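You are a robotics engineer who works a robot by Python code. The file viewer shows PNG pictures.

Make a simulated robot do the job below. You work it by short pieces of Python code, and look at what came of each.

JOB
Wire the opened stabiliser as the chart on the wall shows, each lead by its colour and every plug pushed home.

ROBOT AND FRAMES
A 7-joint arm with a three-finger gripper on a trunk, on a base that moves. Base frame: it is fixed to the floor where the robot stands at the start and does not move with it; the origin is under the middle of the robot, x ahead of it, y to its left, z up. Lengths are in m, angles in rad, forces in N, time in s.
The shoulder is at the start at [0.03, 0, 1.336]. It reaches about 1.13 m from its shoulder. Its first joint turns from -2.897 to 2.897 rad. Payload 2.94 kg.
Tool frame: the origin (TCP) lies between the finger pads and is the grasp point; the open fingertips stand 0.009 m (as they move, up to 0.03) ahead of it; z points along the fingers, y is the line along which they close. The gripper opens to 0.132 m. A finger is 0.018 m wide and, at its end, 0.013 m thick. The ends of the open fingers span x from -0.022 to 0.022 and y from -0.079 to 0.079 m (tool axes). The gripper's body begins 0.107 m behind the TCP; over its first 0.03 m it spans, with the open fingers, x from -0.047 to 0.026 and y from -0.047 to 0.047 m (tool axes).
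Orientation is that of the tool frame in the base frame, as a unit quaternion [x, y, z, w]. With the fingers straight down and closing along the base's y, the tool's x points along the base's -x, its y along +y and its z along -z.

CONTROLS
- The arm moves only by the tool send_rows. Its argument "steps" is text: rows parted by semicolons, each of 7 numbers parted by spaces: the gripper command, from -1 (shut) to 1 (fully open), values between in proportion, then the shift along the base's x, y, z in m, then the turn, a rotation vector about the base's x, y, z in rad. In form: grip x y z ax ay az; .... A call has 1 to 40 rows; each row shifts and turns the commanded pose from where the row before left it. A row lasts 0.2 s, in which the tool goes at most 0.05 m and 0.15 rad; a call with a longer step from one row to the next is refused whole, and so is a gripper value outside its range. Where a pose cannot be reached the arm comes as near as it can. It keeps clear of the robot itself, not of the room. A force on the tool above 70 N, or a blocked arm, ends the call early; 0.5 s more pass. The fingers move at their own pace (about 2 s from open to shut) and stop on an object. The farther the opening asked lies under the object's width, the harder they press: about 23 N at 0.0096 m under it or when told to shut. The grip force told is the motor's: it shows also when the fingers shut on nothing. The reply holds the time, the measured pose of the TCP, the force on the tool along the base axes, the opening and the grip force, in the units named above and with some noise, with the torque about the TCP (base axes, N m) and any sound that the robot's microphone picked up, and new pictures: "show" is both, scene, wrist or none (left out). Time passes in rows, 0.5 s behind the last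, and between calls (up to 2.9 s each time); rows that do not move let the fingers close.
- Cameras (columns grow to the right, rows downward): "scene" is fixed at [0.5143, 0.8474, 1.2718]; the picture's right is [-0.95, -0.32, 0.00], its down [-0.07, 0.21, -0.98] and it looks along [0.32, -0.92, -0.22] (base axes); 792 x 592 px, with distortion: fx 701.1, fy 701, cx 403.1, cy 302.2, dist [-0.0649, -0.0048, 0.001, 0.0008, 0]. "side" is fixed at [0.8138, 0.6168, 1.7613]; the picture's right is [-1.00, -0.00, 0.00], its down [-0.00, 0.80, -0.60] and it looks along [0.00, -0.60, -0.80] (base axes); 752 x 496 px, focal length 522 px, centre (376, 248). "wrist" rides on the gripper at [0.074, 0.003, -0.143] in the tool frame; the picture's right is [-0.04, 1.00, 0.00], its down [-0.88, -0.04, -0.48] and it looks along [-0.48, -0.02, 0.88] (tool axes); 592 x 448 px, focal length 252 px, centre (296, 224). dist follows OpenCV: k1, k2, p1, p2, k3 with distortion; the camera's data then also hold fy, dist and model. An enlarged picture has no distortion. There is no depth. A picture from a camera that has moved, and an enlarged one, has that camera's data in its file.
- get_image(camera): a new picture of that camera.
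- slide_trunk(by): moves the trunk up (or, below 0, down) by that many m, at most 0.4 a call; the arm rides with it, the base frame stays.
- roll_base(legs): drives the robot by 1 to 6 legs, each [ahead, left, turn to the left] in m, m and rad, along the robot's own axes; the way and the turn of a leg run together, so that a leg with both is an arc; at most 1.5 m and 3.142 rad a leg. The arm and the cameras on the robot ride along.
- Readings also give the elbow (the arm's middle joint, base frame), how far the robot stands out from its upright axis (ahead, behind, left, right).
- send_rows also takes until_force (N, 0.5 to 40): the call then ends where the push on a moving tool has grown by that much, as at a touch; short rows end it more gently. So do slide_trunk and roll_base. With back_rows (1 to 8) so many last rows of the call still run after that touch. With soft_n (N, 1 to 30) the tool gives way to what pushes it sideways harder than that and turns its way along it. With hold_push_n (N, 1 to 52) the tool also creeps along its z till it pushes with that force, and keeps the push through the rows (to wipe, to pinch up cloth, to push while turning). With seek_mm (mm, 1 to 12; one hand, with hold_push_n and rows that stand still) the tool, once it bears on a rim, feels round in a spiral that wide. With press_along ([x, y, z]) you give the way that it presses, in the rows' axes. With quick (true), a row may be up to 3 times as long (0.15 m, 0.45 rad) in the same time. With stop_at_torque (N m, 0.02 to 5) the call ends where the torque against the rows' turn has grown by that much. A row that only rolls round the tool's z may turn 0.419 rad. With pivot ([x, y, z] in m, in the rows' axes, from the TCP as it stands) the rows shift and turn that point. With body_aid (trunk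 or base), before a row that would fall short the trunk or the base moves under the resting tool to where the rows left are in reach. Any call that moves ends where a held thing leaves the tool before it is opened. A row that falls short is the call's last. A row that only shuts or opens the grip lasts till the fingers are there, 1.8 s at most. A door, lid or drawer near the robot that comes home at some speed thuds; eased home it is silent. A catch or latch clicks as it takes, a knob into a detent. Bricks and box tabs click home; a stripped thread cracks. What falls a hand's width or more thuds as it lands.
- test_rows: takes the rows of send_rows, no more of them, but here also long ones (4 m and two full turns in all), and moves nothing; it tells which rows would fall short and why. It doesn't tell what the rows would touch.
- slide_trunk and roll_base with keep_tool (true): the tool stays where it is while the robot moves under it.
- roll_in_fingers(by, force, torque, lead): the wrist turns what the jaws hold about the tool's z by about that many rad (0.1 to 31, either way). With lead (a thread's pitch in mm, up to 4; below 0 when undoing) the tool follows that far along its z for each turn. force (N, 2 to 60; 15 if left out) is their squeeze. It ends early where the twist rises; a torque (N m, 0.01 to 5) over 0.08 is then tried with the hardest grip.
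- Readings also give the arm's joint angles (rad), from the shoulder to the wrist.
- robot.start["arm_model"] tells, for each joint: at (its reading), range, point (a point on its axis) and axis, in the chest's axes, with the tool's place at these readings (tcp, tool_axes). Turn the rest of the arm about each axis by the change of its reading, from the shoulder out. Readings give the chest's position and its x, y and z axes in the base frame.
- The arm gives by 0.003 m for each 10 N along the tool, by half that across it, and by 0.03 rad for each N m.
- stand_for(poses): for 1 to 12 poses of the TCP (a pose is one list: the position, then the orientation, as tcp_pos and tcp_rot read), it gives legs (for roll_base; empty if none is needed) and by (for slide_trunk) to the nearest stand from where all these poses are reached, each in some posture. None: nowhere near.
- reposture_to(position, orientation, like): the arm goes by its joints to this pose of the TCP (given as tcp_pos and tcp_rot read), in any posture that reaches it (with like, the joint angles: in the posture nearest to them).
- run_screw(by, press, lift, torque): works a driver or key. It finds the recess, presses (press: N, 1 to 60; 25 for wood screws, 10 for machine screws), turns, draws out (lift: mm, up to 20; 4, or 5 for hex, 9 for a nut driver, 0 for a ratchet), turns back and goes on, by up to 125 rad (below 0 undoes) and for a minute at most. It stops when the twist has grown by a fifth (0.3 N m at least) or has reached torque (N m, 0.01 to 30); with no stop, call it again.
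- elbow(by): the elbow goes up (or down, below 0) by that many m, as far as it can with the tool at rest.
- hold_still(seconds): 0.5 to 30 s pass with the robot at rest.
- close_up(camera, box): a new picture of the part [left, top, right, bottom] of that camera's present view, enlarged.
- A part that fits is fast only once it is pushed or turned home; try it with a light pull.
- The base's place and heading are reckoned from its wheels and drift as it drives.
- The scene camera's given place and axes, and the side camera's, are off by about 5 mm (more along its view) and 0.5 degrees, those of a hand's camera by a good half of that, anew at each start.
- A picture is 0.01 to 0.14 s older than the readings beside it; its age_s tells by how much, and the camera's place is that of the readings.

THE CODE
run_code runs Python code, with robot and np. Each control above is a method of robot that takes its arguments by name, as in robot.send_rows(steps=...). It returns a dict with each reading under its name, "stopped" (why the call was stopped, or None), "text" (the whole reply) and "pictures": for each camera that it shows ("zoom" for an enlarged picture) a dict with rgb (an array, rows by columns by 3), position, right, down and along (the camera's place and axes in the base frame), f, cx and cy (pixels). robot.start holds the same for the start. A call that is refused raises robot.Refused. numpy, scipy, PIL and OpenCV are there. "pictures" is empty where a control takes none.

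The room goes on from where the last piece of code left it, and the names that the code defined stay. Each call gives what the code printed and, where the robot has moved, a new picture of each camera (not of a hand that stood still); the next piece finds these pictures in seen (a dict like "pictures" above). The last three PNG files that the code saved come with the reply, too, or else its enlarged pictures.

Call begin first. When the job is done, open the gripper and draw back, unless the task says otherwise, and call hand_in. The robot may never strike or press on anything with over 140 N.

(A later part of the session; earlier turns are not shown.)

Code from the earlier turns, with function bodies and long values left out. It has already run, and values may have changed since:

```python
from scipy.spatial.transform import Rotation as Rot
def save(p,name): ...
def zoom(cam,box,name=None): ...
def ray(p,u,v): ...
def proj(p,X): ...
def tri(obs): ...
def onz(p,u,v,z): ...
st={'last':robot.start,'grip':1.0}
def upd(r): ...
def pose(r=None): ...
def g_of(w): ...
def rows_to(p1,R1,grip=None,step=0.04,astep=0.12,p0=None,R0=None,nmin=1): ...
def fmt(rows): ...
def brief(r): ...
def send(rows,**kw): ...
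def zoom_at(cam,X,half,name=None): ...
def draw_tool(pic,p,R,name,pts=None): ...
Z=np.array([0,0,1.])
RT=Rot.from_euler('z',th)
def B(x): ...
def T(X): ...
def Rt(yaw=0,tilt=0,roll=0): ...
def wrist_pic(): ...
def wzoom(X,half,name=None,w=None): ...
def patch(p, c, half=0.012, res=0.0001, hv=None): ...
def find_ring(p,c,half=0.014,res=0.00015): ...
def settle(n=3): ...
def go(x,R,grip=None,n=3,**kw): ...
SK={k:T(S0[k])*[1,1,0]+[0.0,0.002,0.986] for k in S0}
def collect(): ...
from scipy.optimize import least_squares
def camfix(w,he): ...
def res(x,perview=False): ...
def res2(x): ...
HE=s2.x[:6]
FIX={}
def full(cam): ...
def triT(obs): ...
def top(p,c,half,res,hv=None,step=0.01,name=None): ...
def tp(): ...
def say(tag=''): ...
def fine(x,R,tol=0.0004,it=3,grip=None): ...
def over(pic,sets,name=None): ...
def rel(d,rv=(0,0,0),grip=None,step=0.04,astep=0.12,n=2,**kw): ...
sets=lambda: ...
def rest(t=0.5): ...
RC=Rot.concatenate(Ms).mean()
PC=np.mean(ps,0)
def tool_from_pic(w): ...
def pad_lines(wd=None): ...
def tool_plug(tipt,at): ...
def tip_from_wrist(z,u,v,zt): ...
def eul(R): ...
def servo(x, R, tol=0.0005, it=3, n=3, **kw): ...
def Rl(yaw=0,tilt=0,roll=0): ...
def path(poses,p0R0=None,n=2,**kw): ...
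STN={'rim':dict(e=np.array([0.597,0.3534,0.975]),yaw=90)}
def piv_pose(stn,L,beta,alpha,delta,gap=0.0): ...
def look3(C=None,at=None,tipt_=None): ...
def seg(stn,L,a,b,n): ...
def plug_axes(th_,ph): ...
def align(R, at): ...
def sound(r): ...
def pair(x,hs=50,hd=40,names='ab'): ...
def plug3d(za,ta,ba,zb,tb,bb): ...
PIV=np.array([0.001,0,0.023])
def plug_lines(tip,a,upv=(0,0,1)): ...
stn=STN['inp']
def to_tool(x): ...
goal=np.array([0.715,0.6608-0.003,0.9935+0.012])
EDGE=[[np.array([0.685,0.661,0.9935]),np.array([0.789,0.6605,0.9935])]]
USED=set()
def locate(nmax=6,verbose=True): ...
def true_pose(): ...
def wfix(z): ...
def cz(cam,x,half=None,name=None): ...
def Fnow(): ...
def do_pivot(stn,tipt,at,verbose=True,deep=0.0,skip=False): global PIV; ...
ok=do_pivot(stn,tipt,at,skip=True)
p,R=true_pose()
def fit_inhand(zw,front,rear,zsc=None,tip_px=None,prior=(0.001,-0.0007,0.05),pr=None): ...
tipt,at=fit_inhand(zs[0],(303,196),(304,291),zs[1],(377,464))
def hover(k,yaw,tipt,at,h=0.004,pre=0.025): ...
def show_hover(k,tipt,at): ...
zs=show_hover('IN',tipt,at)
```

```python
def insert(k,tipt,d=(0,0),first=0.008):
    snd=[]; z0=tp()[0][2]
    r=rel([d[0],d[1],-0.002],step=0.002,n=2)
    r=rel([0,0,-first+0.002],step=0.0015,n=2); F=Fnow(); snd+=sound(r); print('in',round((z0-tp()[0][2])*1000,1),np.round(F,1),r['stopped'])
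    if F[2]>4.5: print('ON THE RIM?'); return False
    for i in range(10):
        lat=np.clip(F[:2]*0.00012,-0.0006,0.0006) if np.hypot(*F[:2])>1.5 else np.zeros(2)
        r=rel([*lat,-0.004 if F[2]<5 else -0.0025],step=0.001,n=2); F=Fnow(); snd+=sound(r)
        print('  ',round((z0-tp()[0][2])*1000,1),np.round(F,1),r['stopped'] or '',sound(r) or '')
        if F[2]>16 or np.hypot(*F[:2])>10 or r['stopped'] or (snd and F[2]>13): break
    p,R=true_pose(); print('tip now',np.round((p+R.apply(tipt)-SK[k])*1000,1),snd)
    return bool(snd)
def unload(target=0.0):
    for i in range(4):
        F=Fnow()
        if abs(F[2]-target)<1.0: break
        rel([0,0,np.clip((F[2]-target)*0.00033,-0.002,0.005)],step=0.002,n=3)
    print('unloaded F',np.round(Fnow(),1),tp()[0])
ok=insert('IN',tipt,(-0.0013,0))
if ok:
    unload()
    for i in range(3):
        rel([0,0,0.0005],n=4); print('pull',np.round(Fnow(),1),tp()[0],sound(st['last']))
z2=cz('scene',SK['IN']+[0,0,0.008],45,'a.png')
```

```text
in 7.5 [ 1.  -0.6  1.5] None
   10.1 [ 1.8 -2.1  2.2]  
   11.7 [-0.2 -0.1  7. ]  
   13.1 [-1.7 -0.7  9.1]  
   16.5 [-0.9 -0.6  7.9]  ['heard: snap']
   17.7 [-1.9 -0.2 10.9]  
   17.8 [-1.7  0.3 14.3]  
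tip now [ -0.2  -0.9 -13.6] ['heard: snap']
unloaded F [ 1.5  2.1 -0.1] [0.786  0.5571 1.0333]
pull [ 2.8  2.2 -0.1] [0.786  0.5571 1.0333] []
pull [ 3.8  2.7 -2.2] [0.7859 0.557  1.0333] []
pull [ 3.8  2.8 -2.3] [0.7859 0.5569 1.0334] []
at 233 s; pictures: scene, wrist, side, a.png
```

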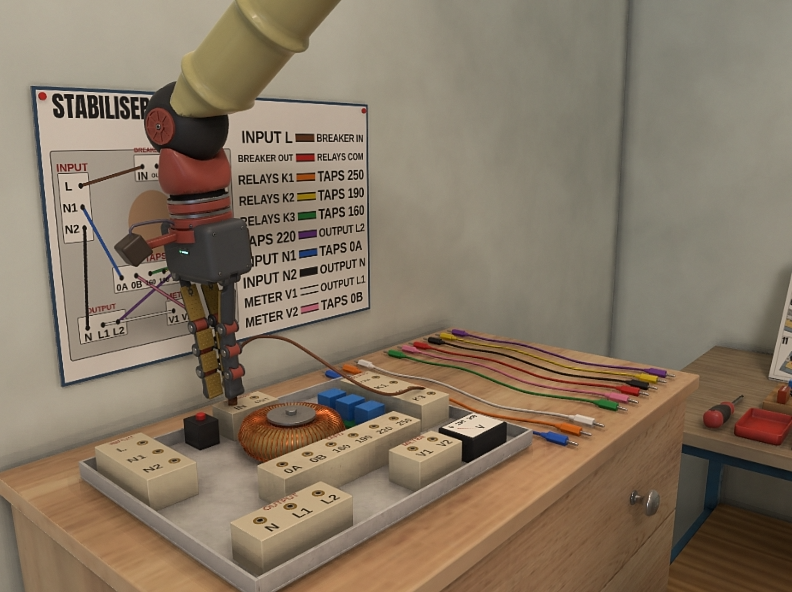

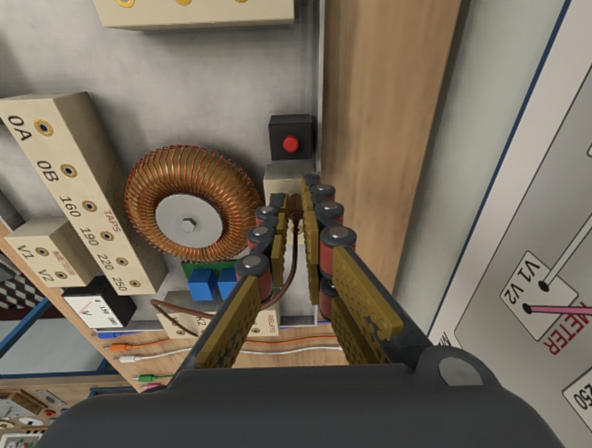

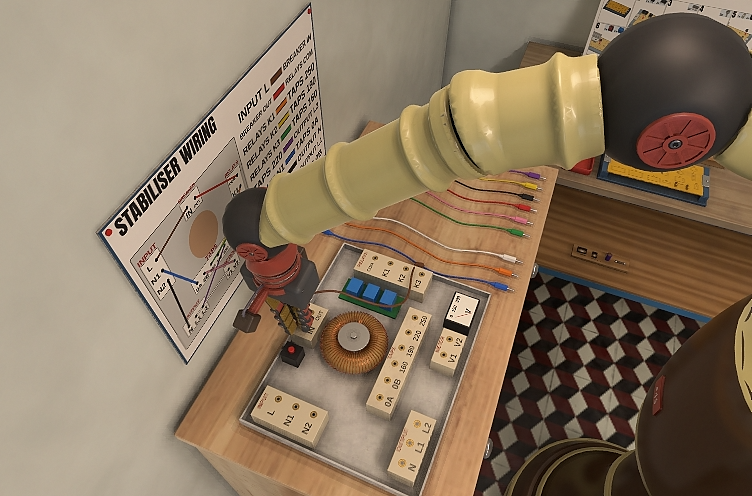

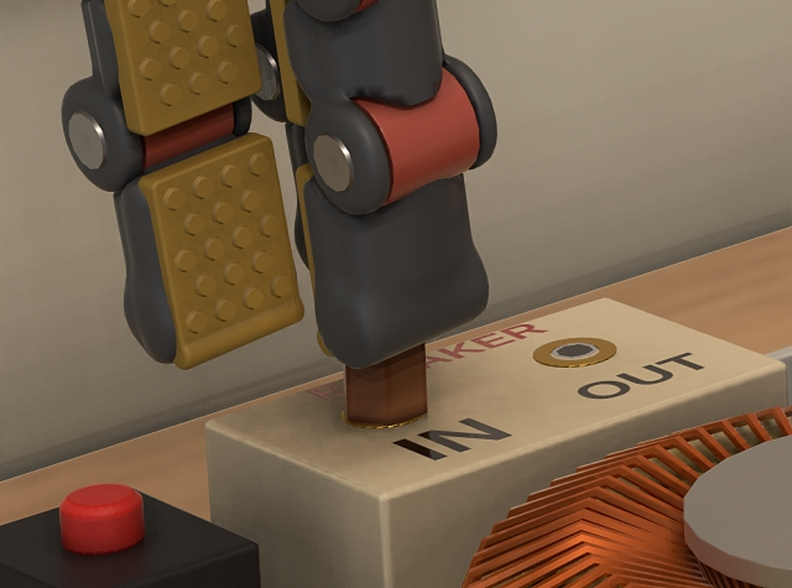

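```python
def release(wopen=0.03,up1=0.012,back=0.04,up2=0.03):
    rel([0,0,-0.001],n=2)
    send([[g_of(wopen),0,0,0,0,0,0]]*3)
    p,R=tp(); ex=R.apply([1,0,0]); ex[2]=0; ex/=np.linalg.norm(ex)
    r=rel([0,0,up1],step=0.006,n=0)
    r=rel(ex*back+Z*up2,step=0.006,n=2); say('released')
release()
USED.add('IN')
z2=cz('scene',SK['IN']+[0,-0.03,0.04],110,'a.png')
```

```text
released t 239.3 uvz [0.7852 0.5972 1.0761] yaw/tilt/roll -89.9 6.3 0.2 F [0.  0.9 0.2] w 0.0301 gf 0.1
at 239 s; pictures: scene, wrist, side, a.png
```

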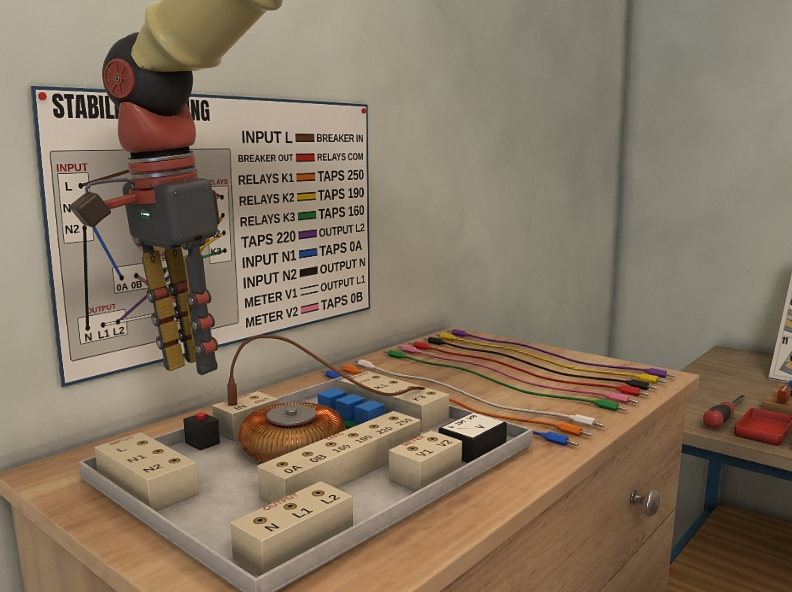

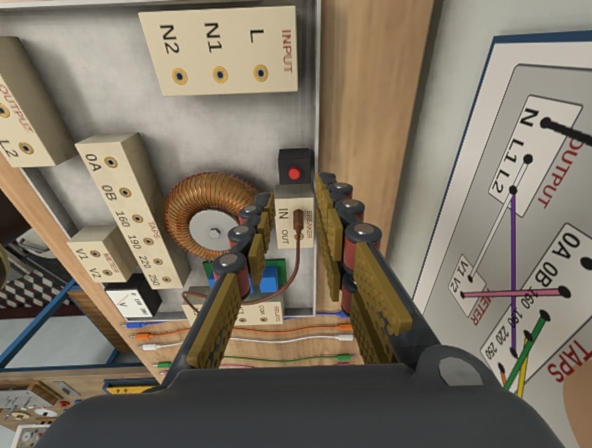

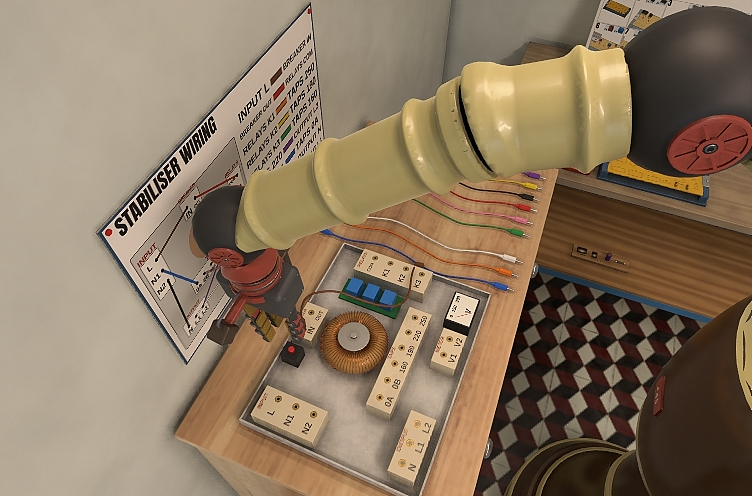

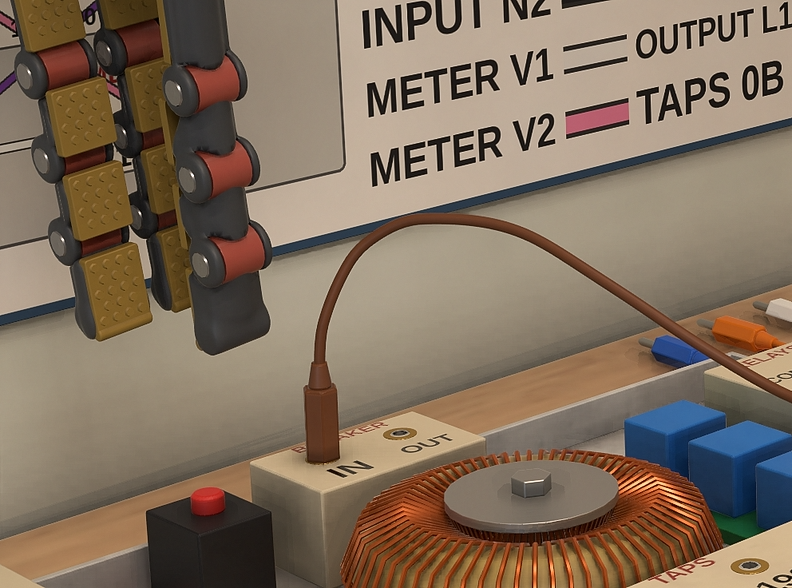

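```python
rel([0,0,0.08],step=0.02,n=0)
go([0.66,0.45,1.17],Rt(0),grip=g_of(0.05),step=0.03,n=0)
go([0.66,0.28,1.10],Rt(70),step=0.03); locate()
zs=[cz('wrist',[0.66,0.35,0.985],50,'a.png'),cz('scene',[0.66,0.35,0.985],45,'b.png'),cz('side',[0.66,0.35,0.985],36,'c.png')]
```

```text
locate 6 d mm [-0.  -0.1 -0. ] rot deg [-0.01  0.01 -0.09] rms 0.10
at 248 s; pictures: scene, wrist, side, a.png, b.png, c.png
```

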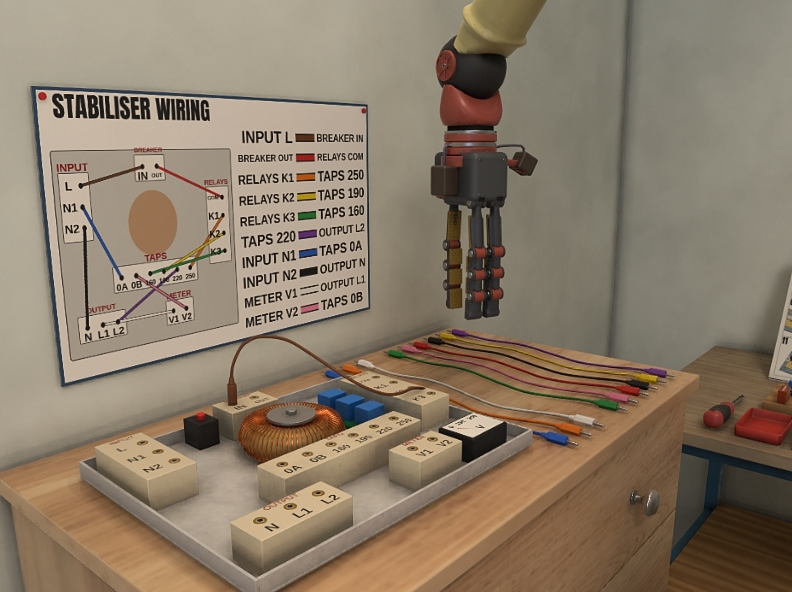

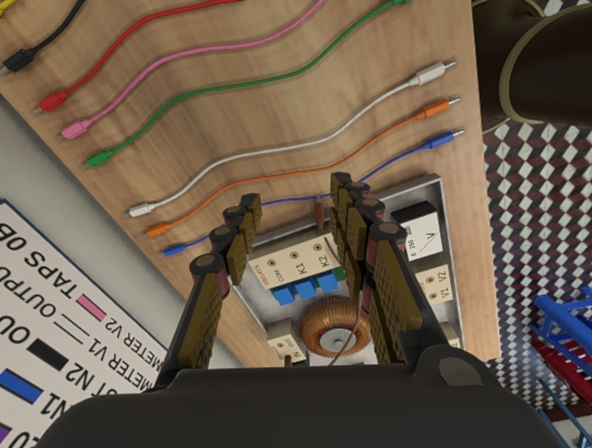

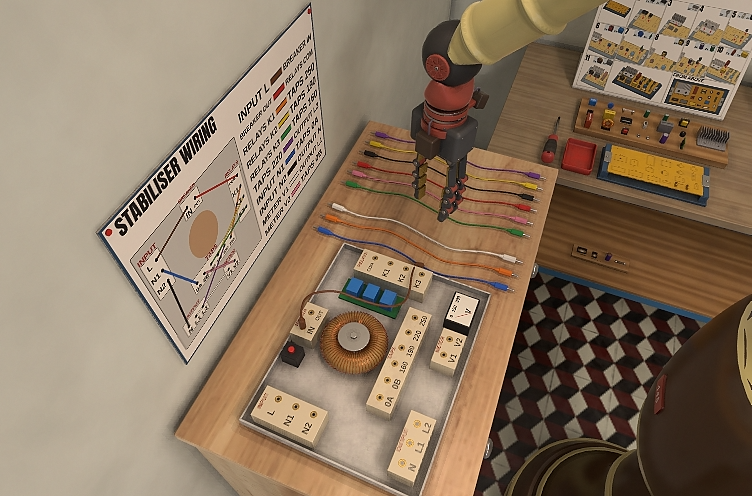

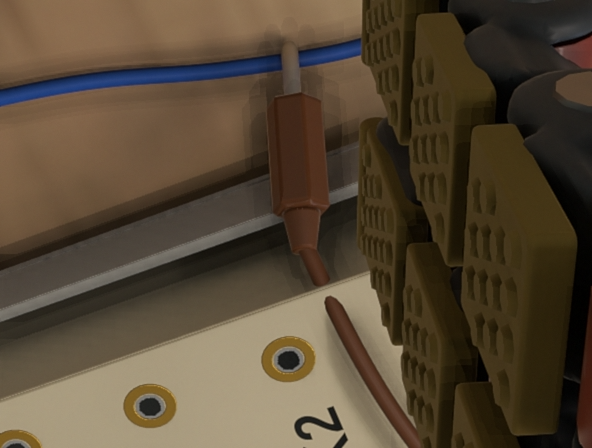

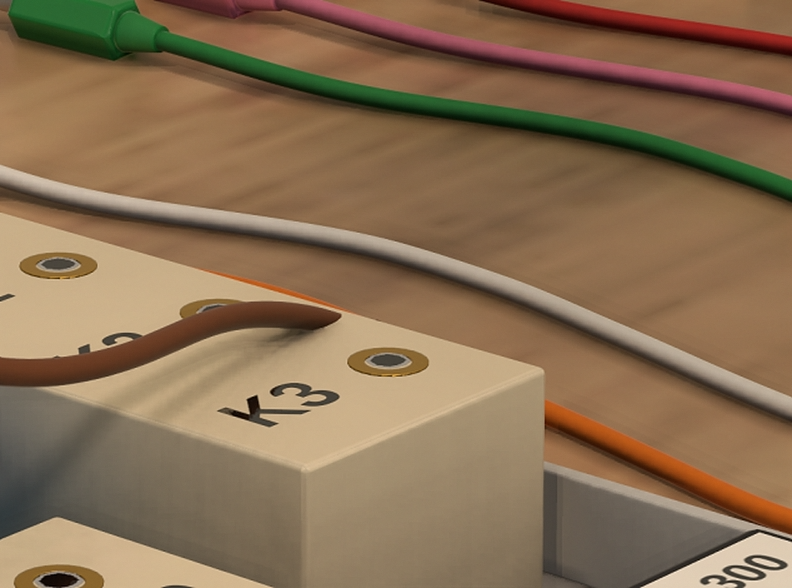

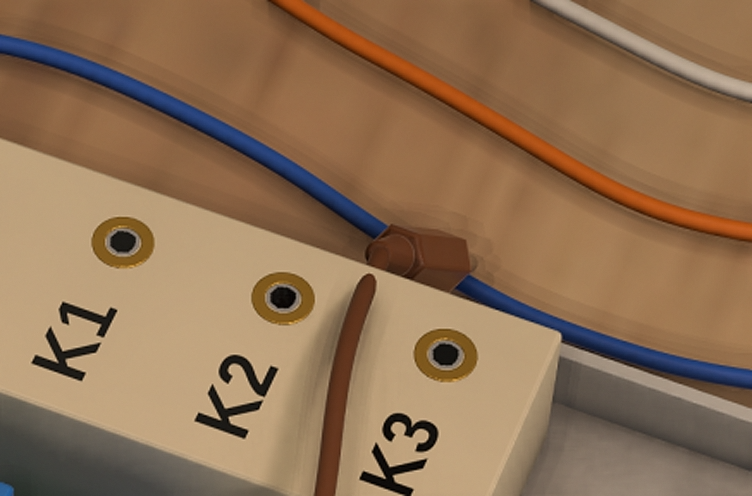

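```python
def on_ray_len(z,u,v,b,Ln=0.046):
    o,d=ray(z,u,v); o=T(o); d=T(d); t0=(b-o)@d; h2=Ln**2-np.sum((o+d*t0-b)**2)
    return [o+d*(t0+s_*np.sqrt(max(h2,0))) for s_ in (1,-1)]
b,e=triT([(zs[0],305,251),(zs[2],377,253)]); print(b,e)
print(on_ray_len(zs[0],290,41,b))
tip=on_ray_len(zs[0],290,41,b)[0]; a=(tip-b)/np.linalg.norm(tip-b)
print('yaw %.1f dip %.1f'%(np.degrees(np.arctan2(-a[1],-a[0])),np.degrees(np.arcsin(-a[2]))))
save(np.hstack([over(zs[0],[(plug_lines(tip,a),(0,255,0))])[:,100:500],over(zs[2],[(plug_lines(tip,a),(0,255,0))])[:448,200:600]]),'a.png')
```

```text
[0.6595 0.3544 0.9884] [0.0001, 0.0001]
[array([0.6491, 0.3257, 0.954 ]), array([0.6466, 0.3104, 0.9918])]
yaw 70.0 dip 48.5
at 248 s; pictures: a.png
```

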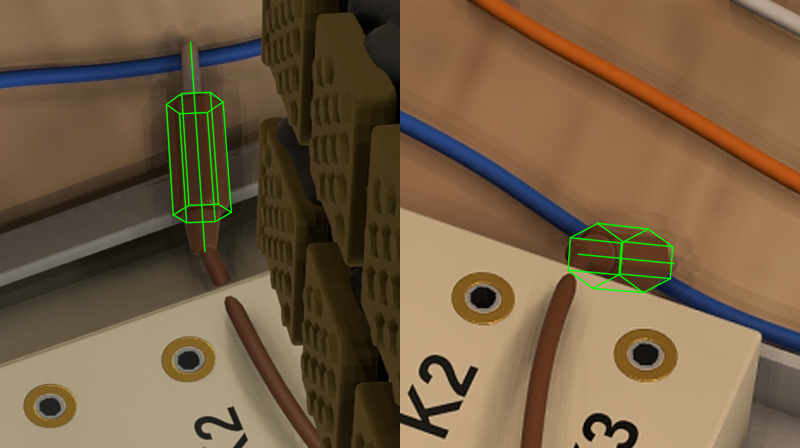

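```python
G=tip-a*0.0285; Rg=Rl(88,52); zt=Rg.apply([0,0,1])
pg=G-Rg.apply([0,-0.0007,0.024])
go(pg-zt*0.03+[0,0,0.03],RT*Rg,grip=g_of(0.024),step=0.02,astep=0.1,n=0)
go(pg-zt*0.022,RT*Rg,step=0.01); locate()
servo(pg-zt*0.015,Rg,step=0.005,it=2); say()
zs=[cz('wrist',G,50),cz('side',G,36)]
over(zs[0],[(plug_lines(tip,a),(0,255,0)),(pad_lines(),(0,255,255))],'a.png'); over(zs[1],[(plug_lines(tip,a),(0,255,0)),(pad_lines(),(0,255,255))],'b.png')
```

```text
locate 0 d mm [0. 0. 0.] rot deg [0. 0. 0.] rms 0.00
 t 254.7 uvz [0.6554 0.3142 0.9997] yaw/tilt/roll 87.9 51.6 0.2 F [-0.3 -0.  -0.1] w 0.0239 gf 0.0
at 255 s; pictures: scene, wrist, side, a.png, b.png
```

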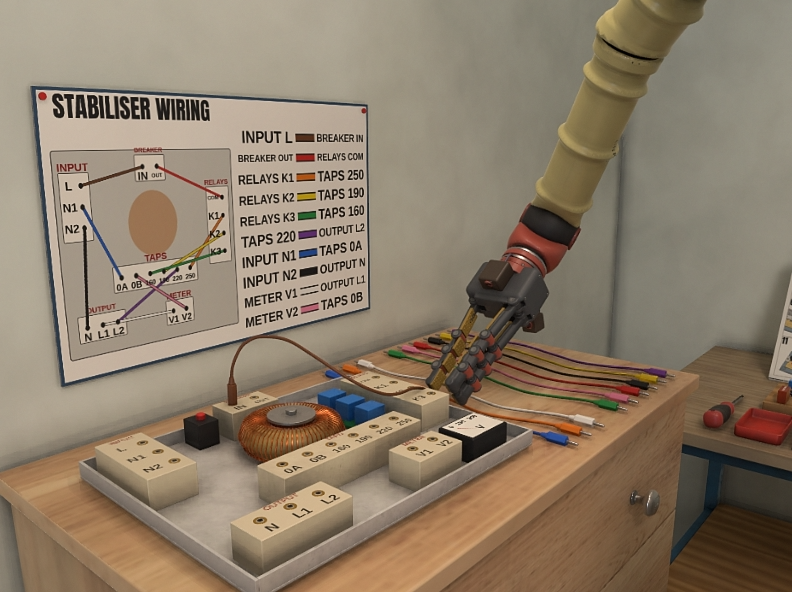

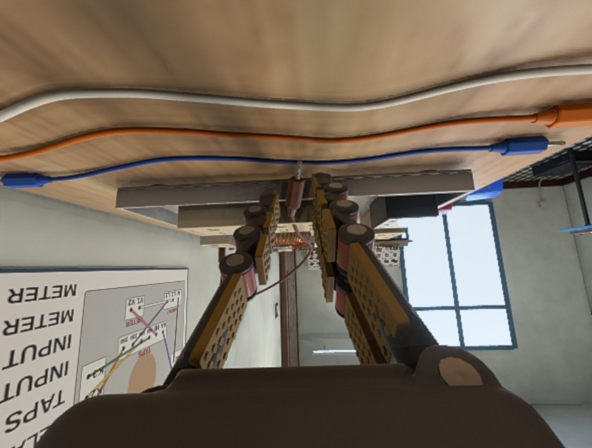

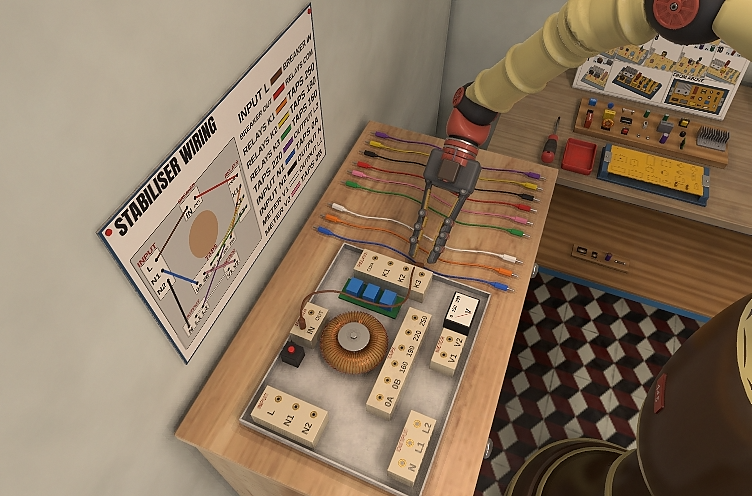

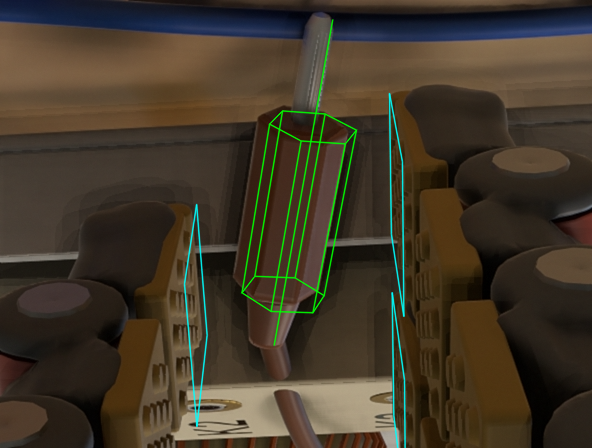

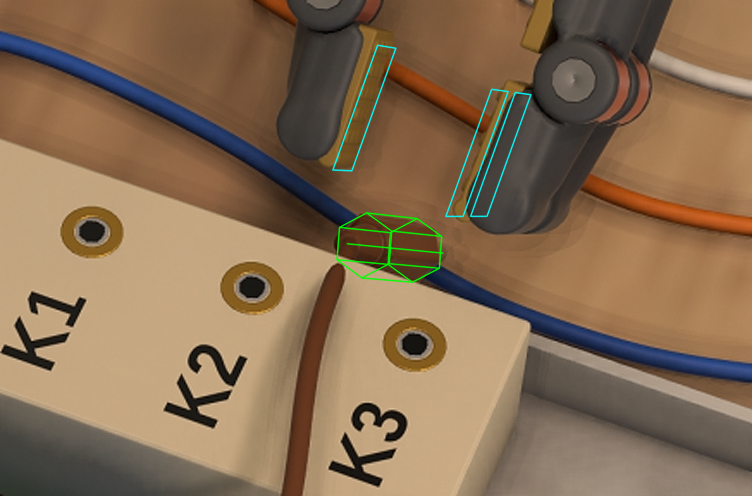

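```python
p,R=st['true']
r=rel(pg-p+[0.0008,0,0],step=0.0015,n=0,until_force=2.0); say(); p,R=true_pose(); print(R.inv().apply(G-p))
send([[g_of(0.0055),0,0,0,0,0,0]]*5); say()
rel(-zt*0.012+[0,0,0.012],step=0.004,n=0)
rel([0,0.01,0.05],step=0.008); say()
p,R=true_pose(); locate()
zs=look3(p+R.apply([0.01,0,0.024]))
```

```text
t 257.5 uvz [0.6558 0.3237 0.9907] yaw/tilt/roll 87.9 51.6 0.2 F [ 0.6 -0.2 -0.7] w 0.0239 gf 0.0 STOP: stopped in row 10: the force on the tool changed by as much as was asked; the commanded pose now lies on the row's line, as far along as the tool got
[ 0.0008 -0.0008  0.0262]
 t 259.3 uvz [0.6561 0.324  0.991 ] yaw/tilt/roll 87.8 51.6 0.4 F [-0.  -0.3  0. ] w 0.0103 gf 13.5 
 t 263.0 uvz [0.6555 0.3253 1.0599] yaw/tilt/roll 87.9 51.8 0.4 F [-0.4 -0.7  0.3] w 0.0103 gf 13.1 
locate 4 d mm [-1.1  0.5  0.9] rot deg [ 0.01 -0.07  0.05] rms 0.24
at 263 s; pictures: scene, wrist, side, a.png, b.png, c.png
```

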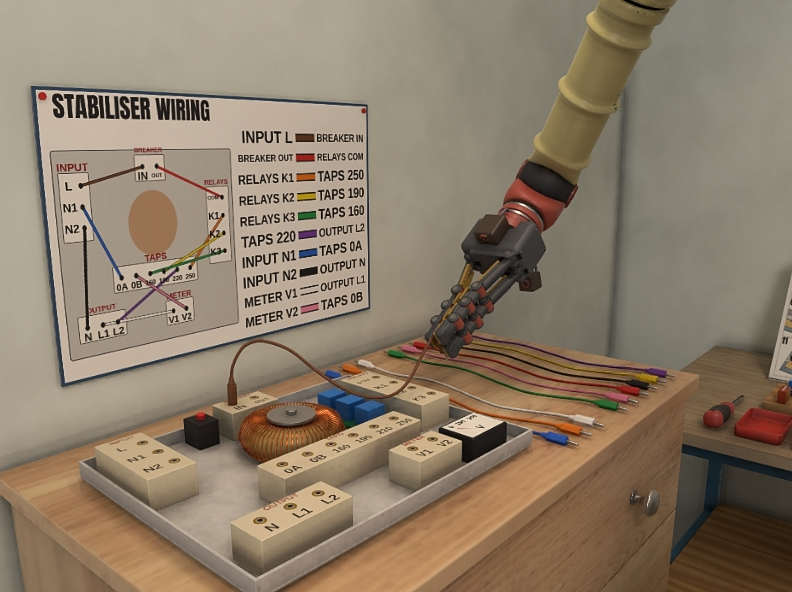

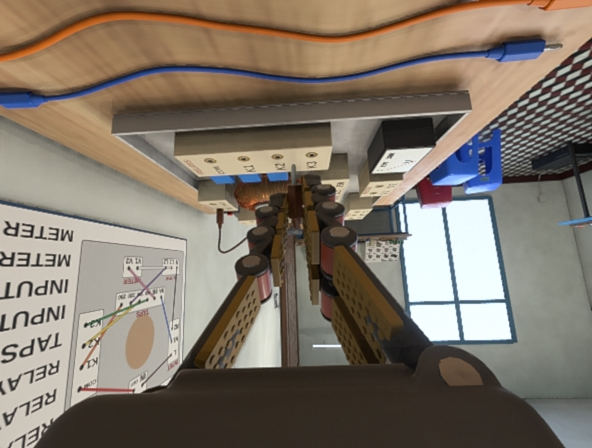

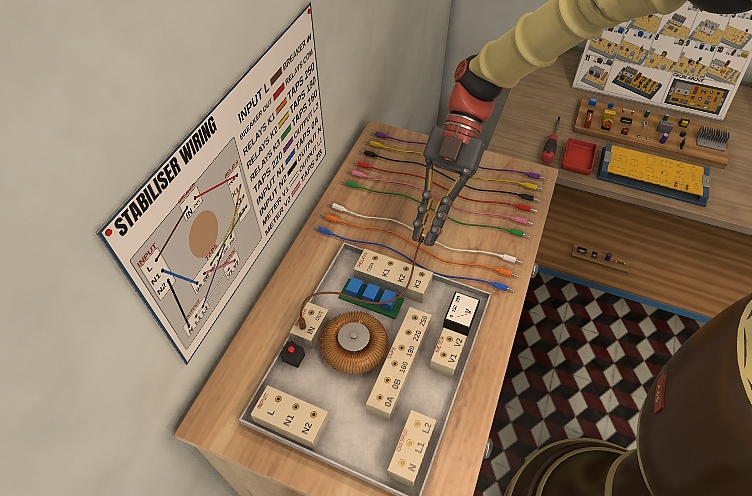

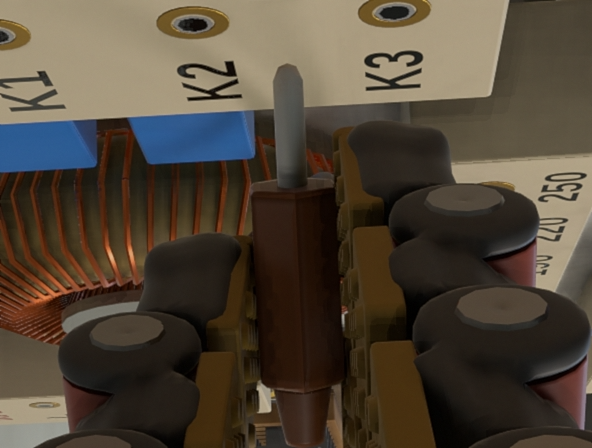

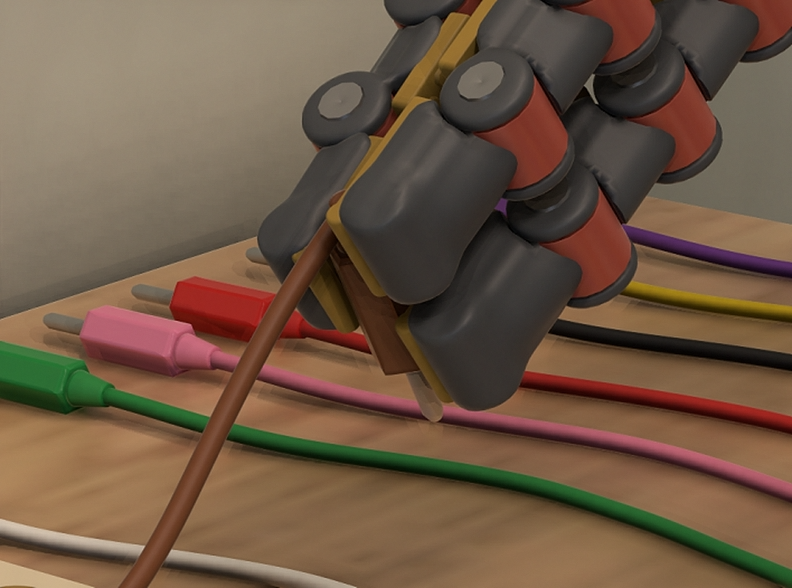

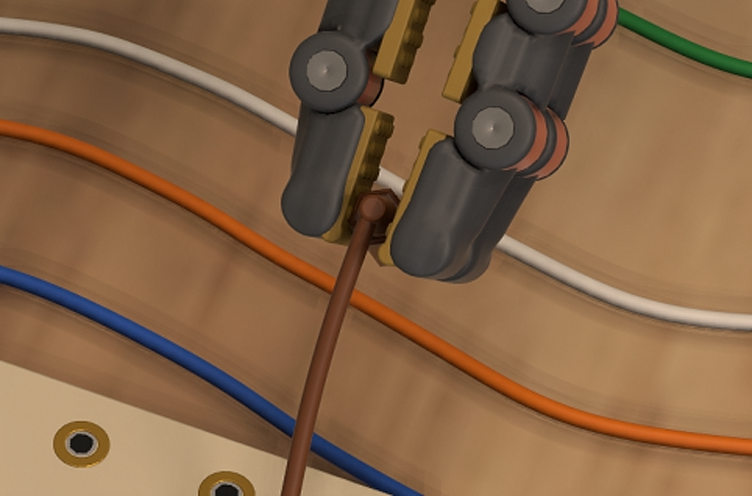

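```python
def inhand(o1,o2):
    t,e1=triT(o1); b,e2=triT(o2); t=to_tool(t); b=to_tool(b); d=t-b; n=np.linalg.norm(d)
    print('tip',t,'boot',b,'len %.4f'%n,e1,e2,'theta %.1f'%np.degrees(np.arctan2(d[2],d[0]))); return t,d/n
tipt,at=inhand([(zs[0],288,64),(zs[1],438,420)],[(zs[0],304,443),(zs[2],373,207)])
go([0.63,0.40,1.08],Rt(70,20),step=0.012,astep=0.08,n=0)
go([0.61,0.52,1.08],Rt(0,0),step=0.012,astep=0.1,n=0); say()
go([0.68,0.63,1.07],Rt(-80,0),step=0.012,astep=0.1); say()
```

```text
tip [ 0.0305 -0.0003  0.0242] boot [-0.0153 -0.0003  0.0171] len 0.0463 [0.0001, 0.0001] [0.0002, 0.0002] theta 8.8
 t 268.8 uvz [0.6098 0.5204 1.0818] yaw/tilt/roll 0.1 -0.1 -0.1 F [ 0.2 -1.2  0.3] w 0.0103 gf 13.9 
 t 272.2 uvz [0.6794 0.6287 1.0698] yaw/tilt/roll -80.1 0.1 0.2 F [ 0.3  0.2 -0.3] w 0.0103 gf 13.1
at 272 s; pictures: scene, wrist, side
```

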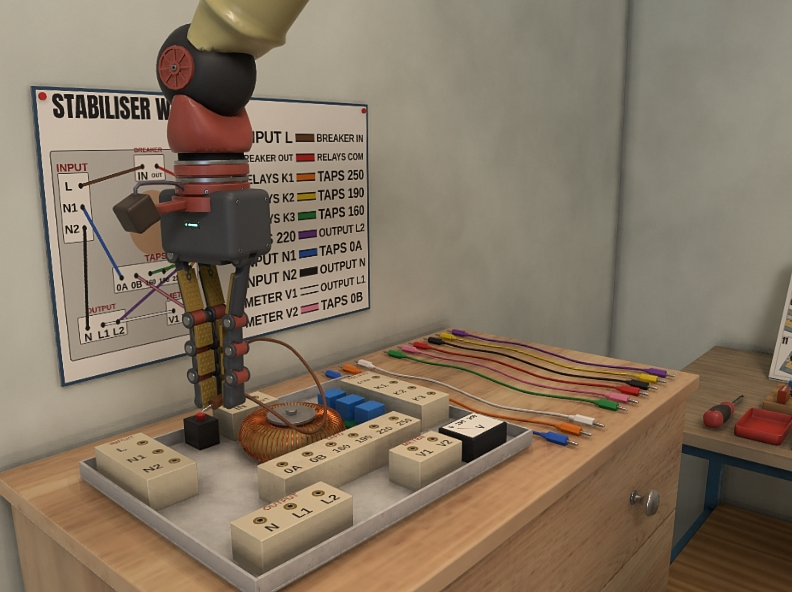

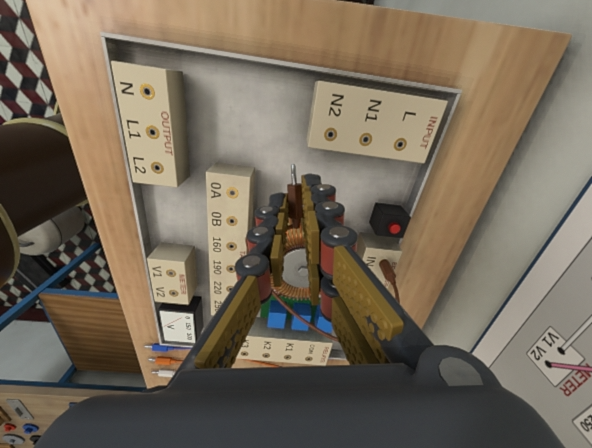

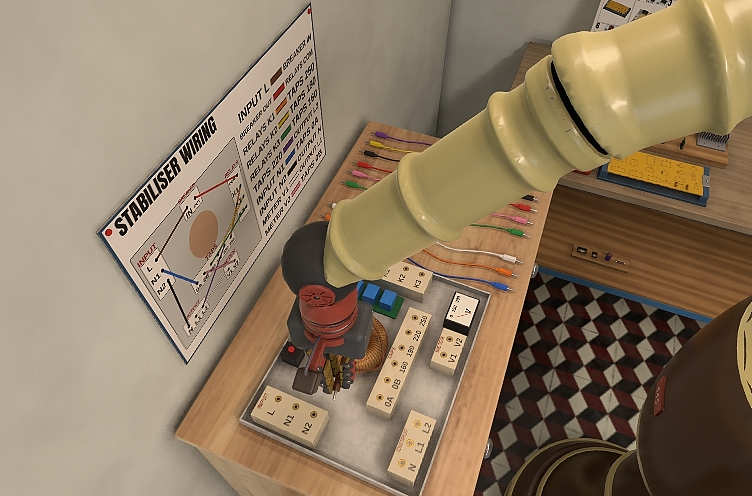

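```python
stn=STN['inp']
def pre_pivot(stn,tipt,h=0.03):
    R1=Rl(stn['yaw'],48); y=np.radians(stn['yaw']); g=stn['e']+np.array([np.cos(y),np.sin(y),0])*0.006+Z*h
    go(g-R1.apply(tipt),RT*R1,step=0.012,astep=0.08); st['corr']=(np.zeros(3),Rot.identity())
def post_pivot(stn,up=0.03):
    y=np.radians(stn['yaw'])
    rel(np.array([np.cos(y),np.sin(y),0])*0.002,n=0,grip=st['grip']); send([[-1,0,0,0,0,0,0]]*2)
    rel(np.array([np.cos(y),np.sin(y),0])*0.002+Z*up,step=0.01,n=3); say(); p,R=locate()
    C=p+R.apply([0,0,0.04]); zs=[cz('wrist',C,50,'a.png'),cz('scene',C,50,'b.png')]; return zs
pre_pivot(stn,tipt)
z2=cz('scene',[0.72,0.60,1.03],130,'c.png')
ok=do_pivot(stn,tipt,at)
if ok: zs=post_pivot(stn)
```

```text
locate 6 d mm [-0.5 -0.9  1.1] rot deg [-0.03  0.04  0.06] rms 0.47
start err [-1.5  2.5  0.1] F [ 0.2  0.6 -0.5]
pivot 18 err [ 1.9 -4.4 -0.5] F [ 0.6 -3.5 -1.1] w 0.0101
pivot 40 err [-1.   1.8 -0.4] F [-0.7 -2.2 -0.3] w 0.0101
pivot 66 err [-0.1 -0.7  0.4] F [-0.1 -1.3  0.8] w 0.0101
pivot 90 err [-0.8  0.3  0.4] F [-0.1 -1.5 -0.2] w 0.0105
 t 290.2 uvz [0.7166 0.6559 1.0623] yaw/tilt/roll -90.2 -0.3 0.0 F [-0.3 -0.2  0.2] w 0.0097 gf 23.1 
locate 6 d mm [-1.6  0.4  0. ] rot deg [ 0.1  -0.02  0.03] rms 0.28
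at 290 s; pictures: scene, wrist, side, c.png, a.png, b.png
```

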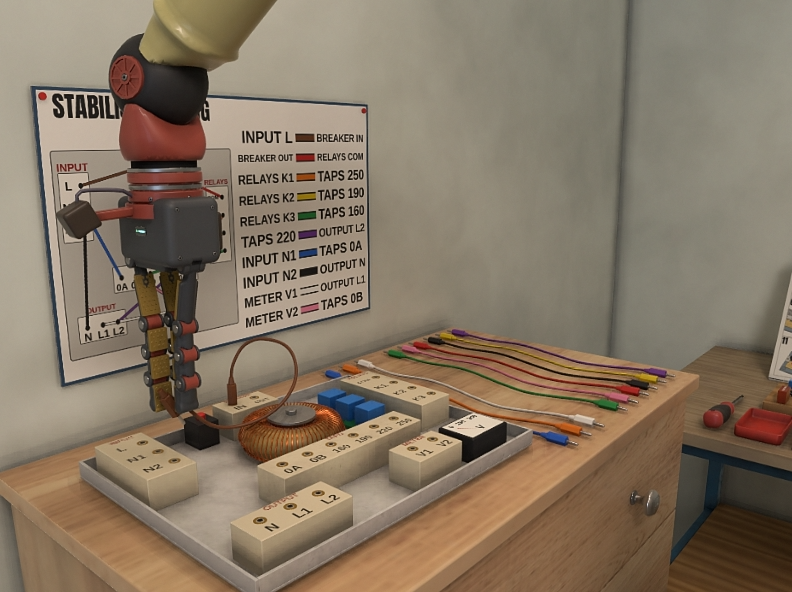

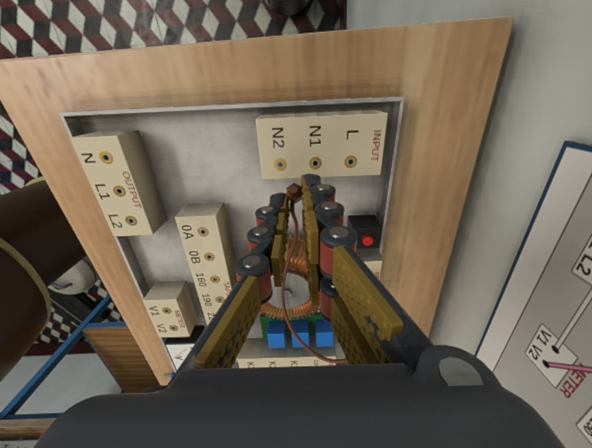

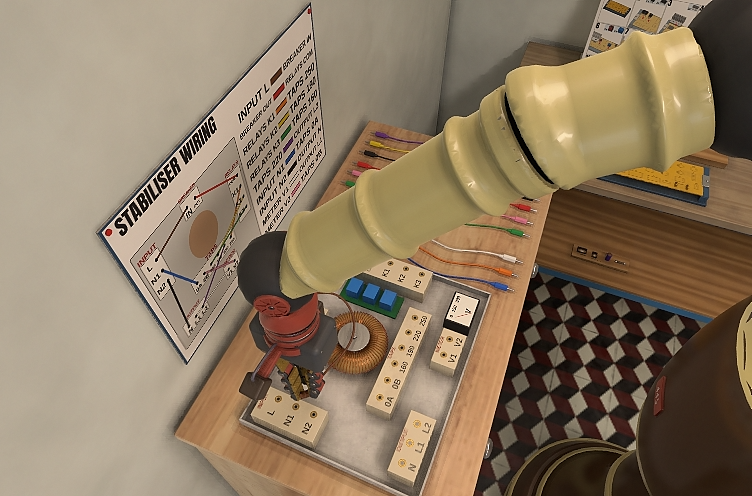

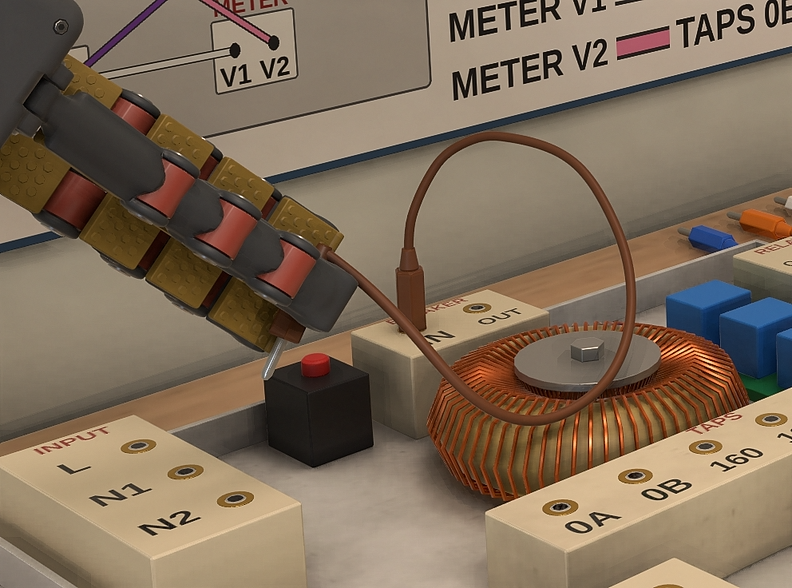

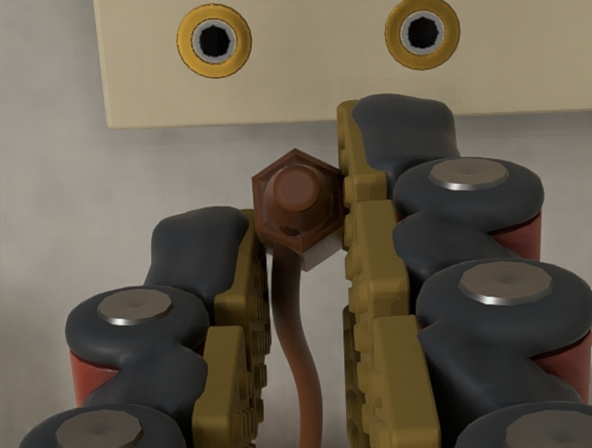

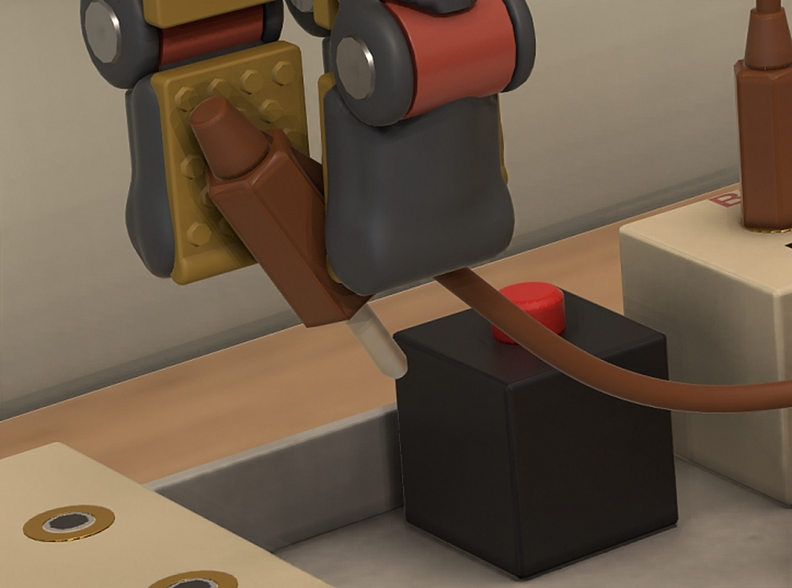

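```python
tipt,at=inhand([(zs[0],299,212),(zs[1],402,377)],[(zs[0],296,185),(zs[1],210,108)])
def clearance(tipt,at):
    f=(tipt-at*0.014)@at; ex=np.cross([0,1,0],at)
    for n,c in [('lead',(0.022,0,0.0285)),('trail',(-0.022,0,0.0285)),('thumb-',(-0.009,0,0.0285))]:
        c=np.array(c); print(n,'above front face %.1f mm, beside axis %.1f'%((f-c@at)*1000,((c-tipt)@ex)*1000))
clearance(tipt,at)
print('axis at z=0.0275:',tipt-at*(tipt[2]-0.0275)/at[2])
```

```text
tip [ 0.     -0.0017  0.043 ] boot [ 0.0204 -0.0005  0.0027] len 0.0452 [0.0016, 0.0016] [0.0003, 0.0003] theta 116.8
lead above front face 8.9 mm, beside axis 13.1
trail above front face -10.9 mm, beside axis -26.2
thumb- above front face -5.0 mm, beside axis -14.6
axis at z=0.0275: [ 0.0079 -0.0012  0.0275]
at 290 s; pictures: none, as the robot has not moved
```

```python
tipt[1]=-0.0008; at[1]=0; at/=np.linalg.norm(at)
rel([0,0,0.02],step=0.01,n=0)
hover('L',-90,tipt,at); zs=show_hover('L',tipt,at)
```

```text
locate 6 d mm [-1.2  1.6  1.6] rot deg [ 0.   -0.03 -0.05] rms 0.35
tip err mm [1.9 0.9 3.1] F [ 0.2  0.1 -0.3]
at 296 s; pictures: scene, wrist, side, a.png
```

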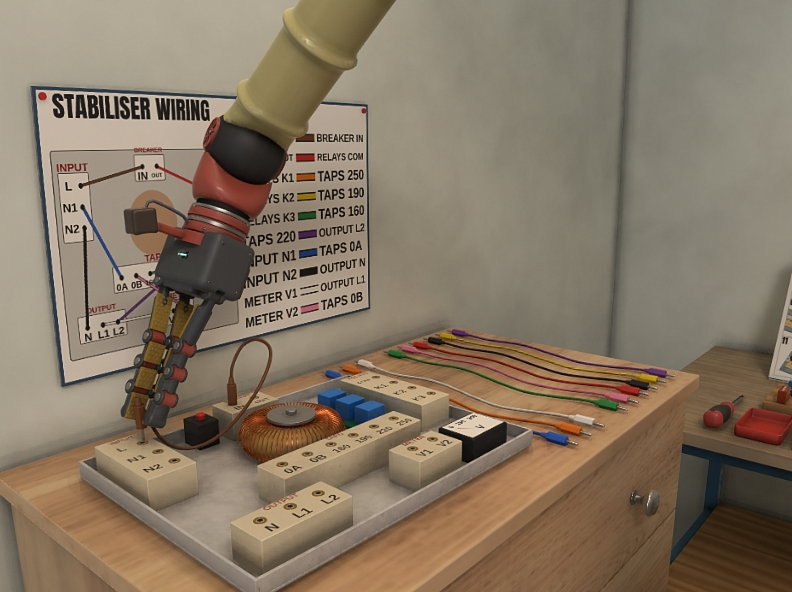

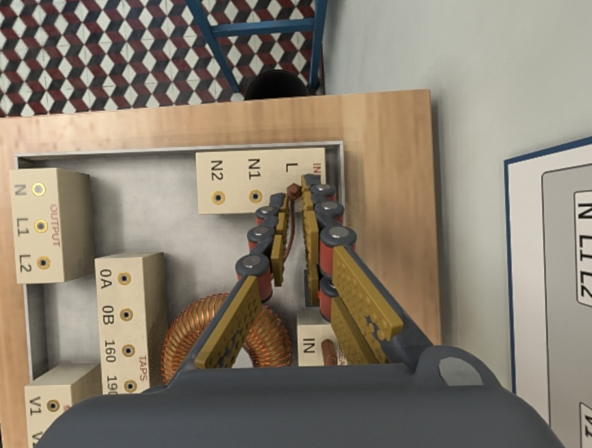

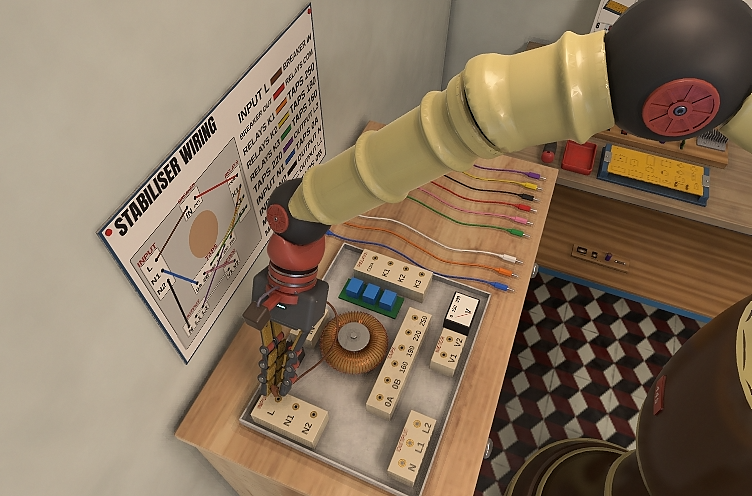

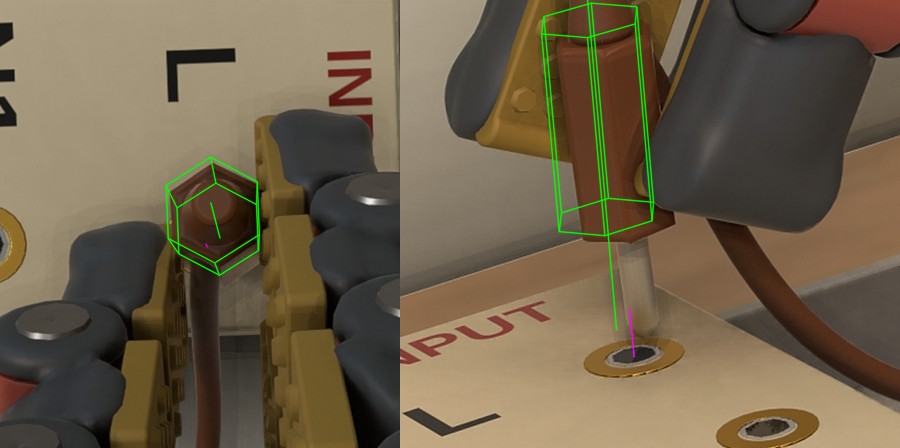

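```python
def on_plane(z,u,v,y0=-0.0008):
    p,R=st['true']; o,d=ray(z,u,v); o=R.inv().apply(T(o)-p); d=R.inv().apply(T(d))
    return o+d*(y0-o[1])/d[1]
locate(8)
zs[0]=wfix(zs[0])
t=on_plane(zs[1],645-400+150,343+70); f_=on_plane(zs[1],603-400+150,45+70); print(t,f_,np.linalg.norm(t-f_))
tipt=t; at=(t-f_)/np.linalg.norm(t-f_); print(np.degrees(np.arctan2(at[2],at[0])))
p,R=st['true']; print((p+R.apply(tipt)-SK['L'])*1000)
zs=show_hover('L',tipt,at)
```

```text
locate 7 d mm [-1.2  0.3  0.4] rot deg [ 0.06  0.   -0.  ] rms 0.21
[-0.0025 -0.0008  0.0435] [ 0.0161 -0.0008  0.0111] 0.03733828419659826
119.81432293846903
[ 1.8701 -2.3953  0.3184]
at 296 s; pictures: a.png
```

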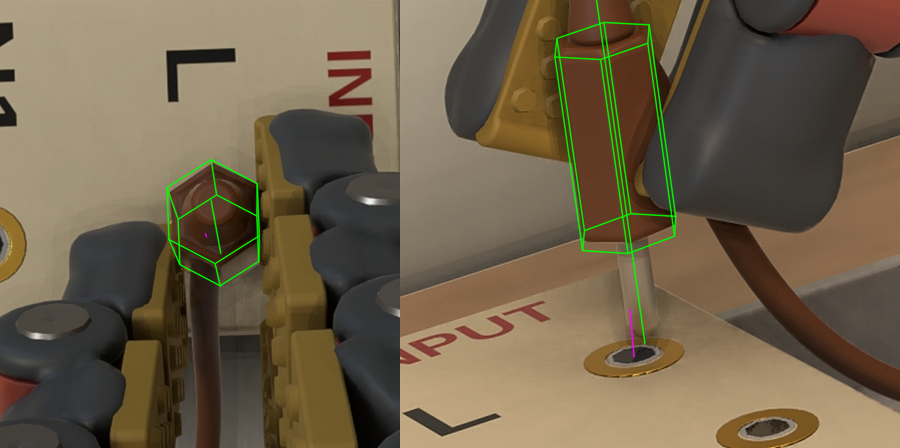

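```python
def tip_err(k,tipt):
    p,R=st['true']; return p+R.apply(tipt)-SK[k]
def aim(k,tipt,at,yaw,h=0.003,tol=0.0009,it=4):
    Ri=align(Rl(yaw),at)
    for i in range(it):
        p,R=st['true']; d=SK[k]+[0,0,h]-Ri.apply(tipt)-p; rv=(Ri*R.inv()).as_rotvec(); e=tip_err(k,tipt)
        if np.hypot(*e[:2])<tol and abs(e[2]-h)<0.002 and np.linalg.norm(rv)<0.02: break
        rel(d*(1 if i==0 else 0.7),rv if np.linalg.norm(rv)>0.012 else (0,0,0),step=0.005,n=3); locate(4,False)
    print('tip err mm',np.round(tip_err(k,tipt)*1000,1),'F',np.round(Fnow(),1),'iters',i)
aim('L',tipt,at,-90)
for i in range(4):
    rel([0,0,-0.003],step=0.0015,n=2); true_pose(); F=Fnow(); print(np.round(tip_err('L',tipt)*1000,1),np.round(F,1))
    if F[2]>3: break
zs=show_hover('L',tipt,at)
```

```text
tip err mm [0.5 0.4 2.8] F [-0.   0.3  0.2] iters 1
[ 0.9  0.5 -0.8] [ 0.2 -0.1  0. ]
[ 0.2 -2.  -1.7] [-0.3  0.5  0.9]
[-1.6 -1.2 -5.1] [-2.1 -1.3  2.7]
[-1.5 -1.6 -8.4] [-2.8 -1.4  2.6]
at 301 s; pictures: scene, wrist, side, a.png
```

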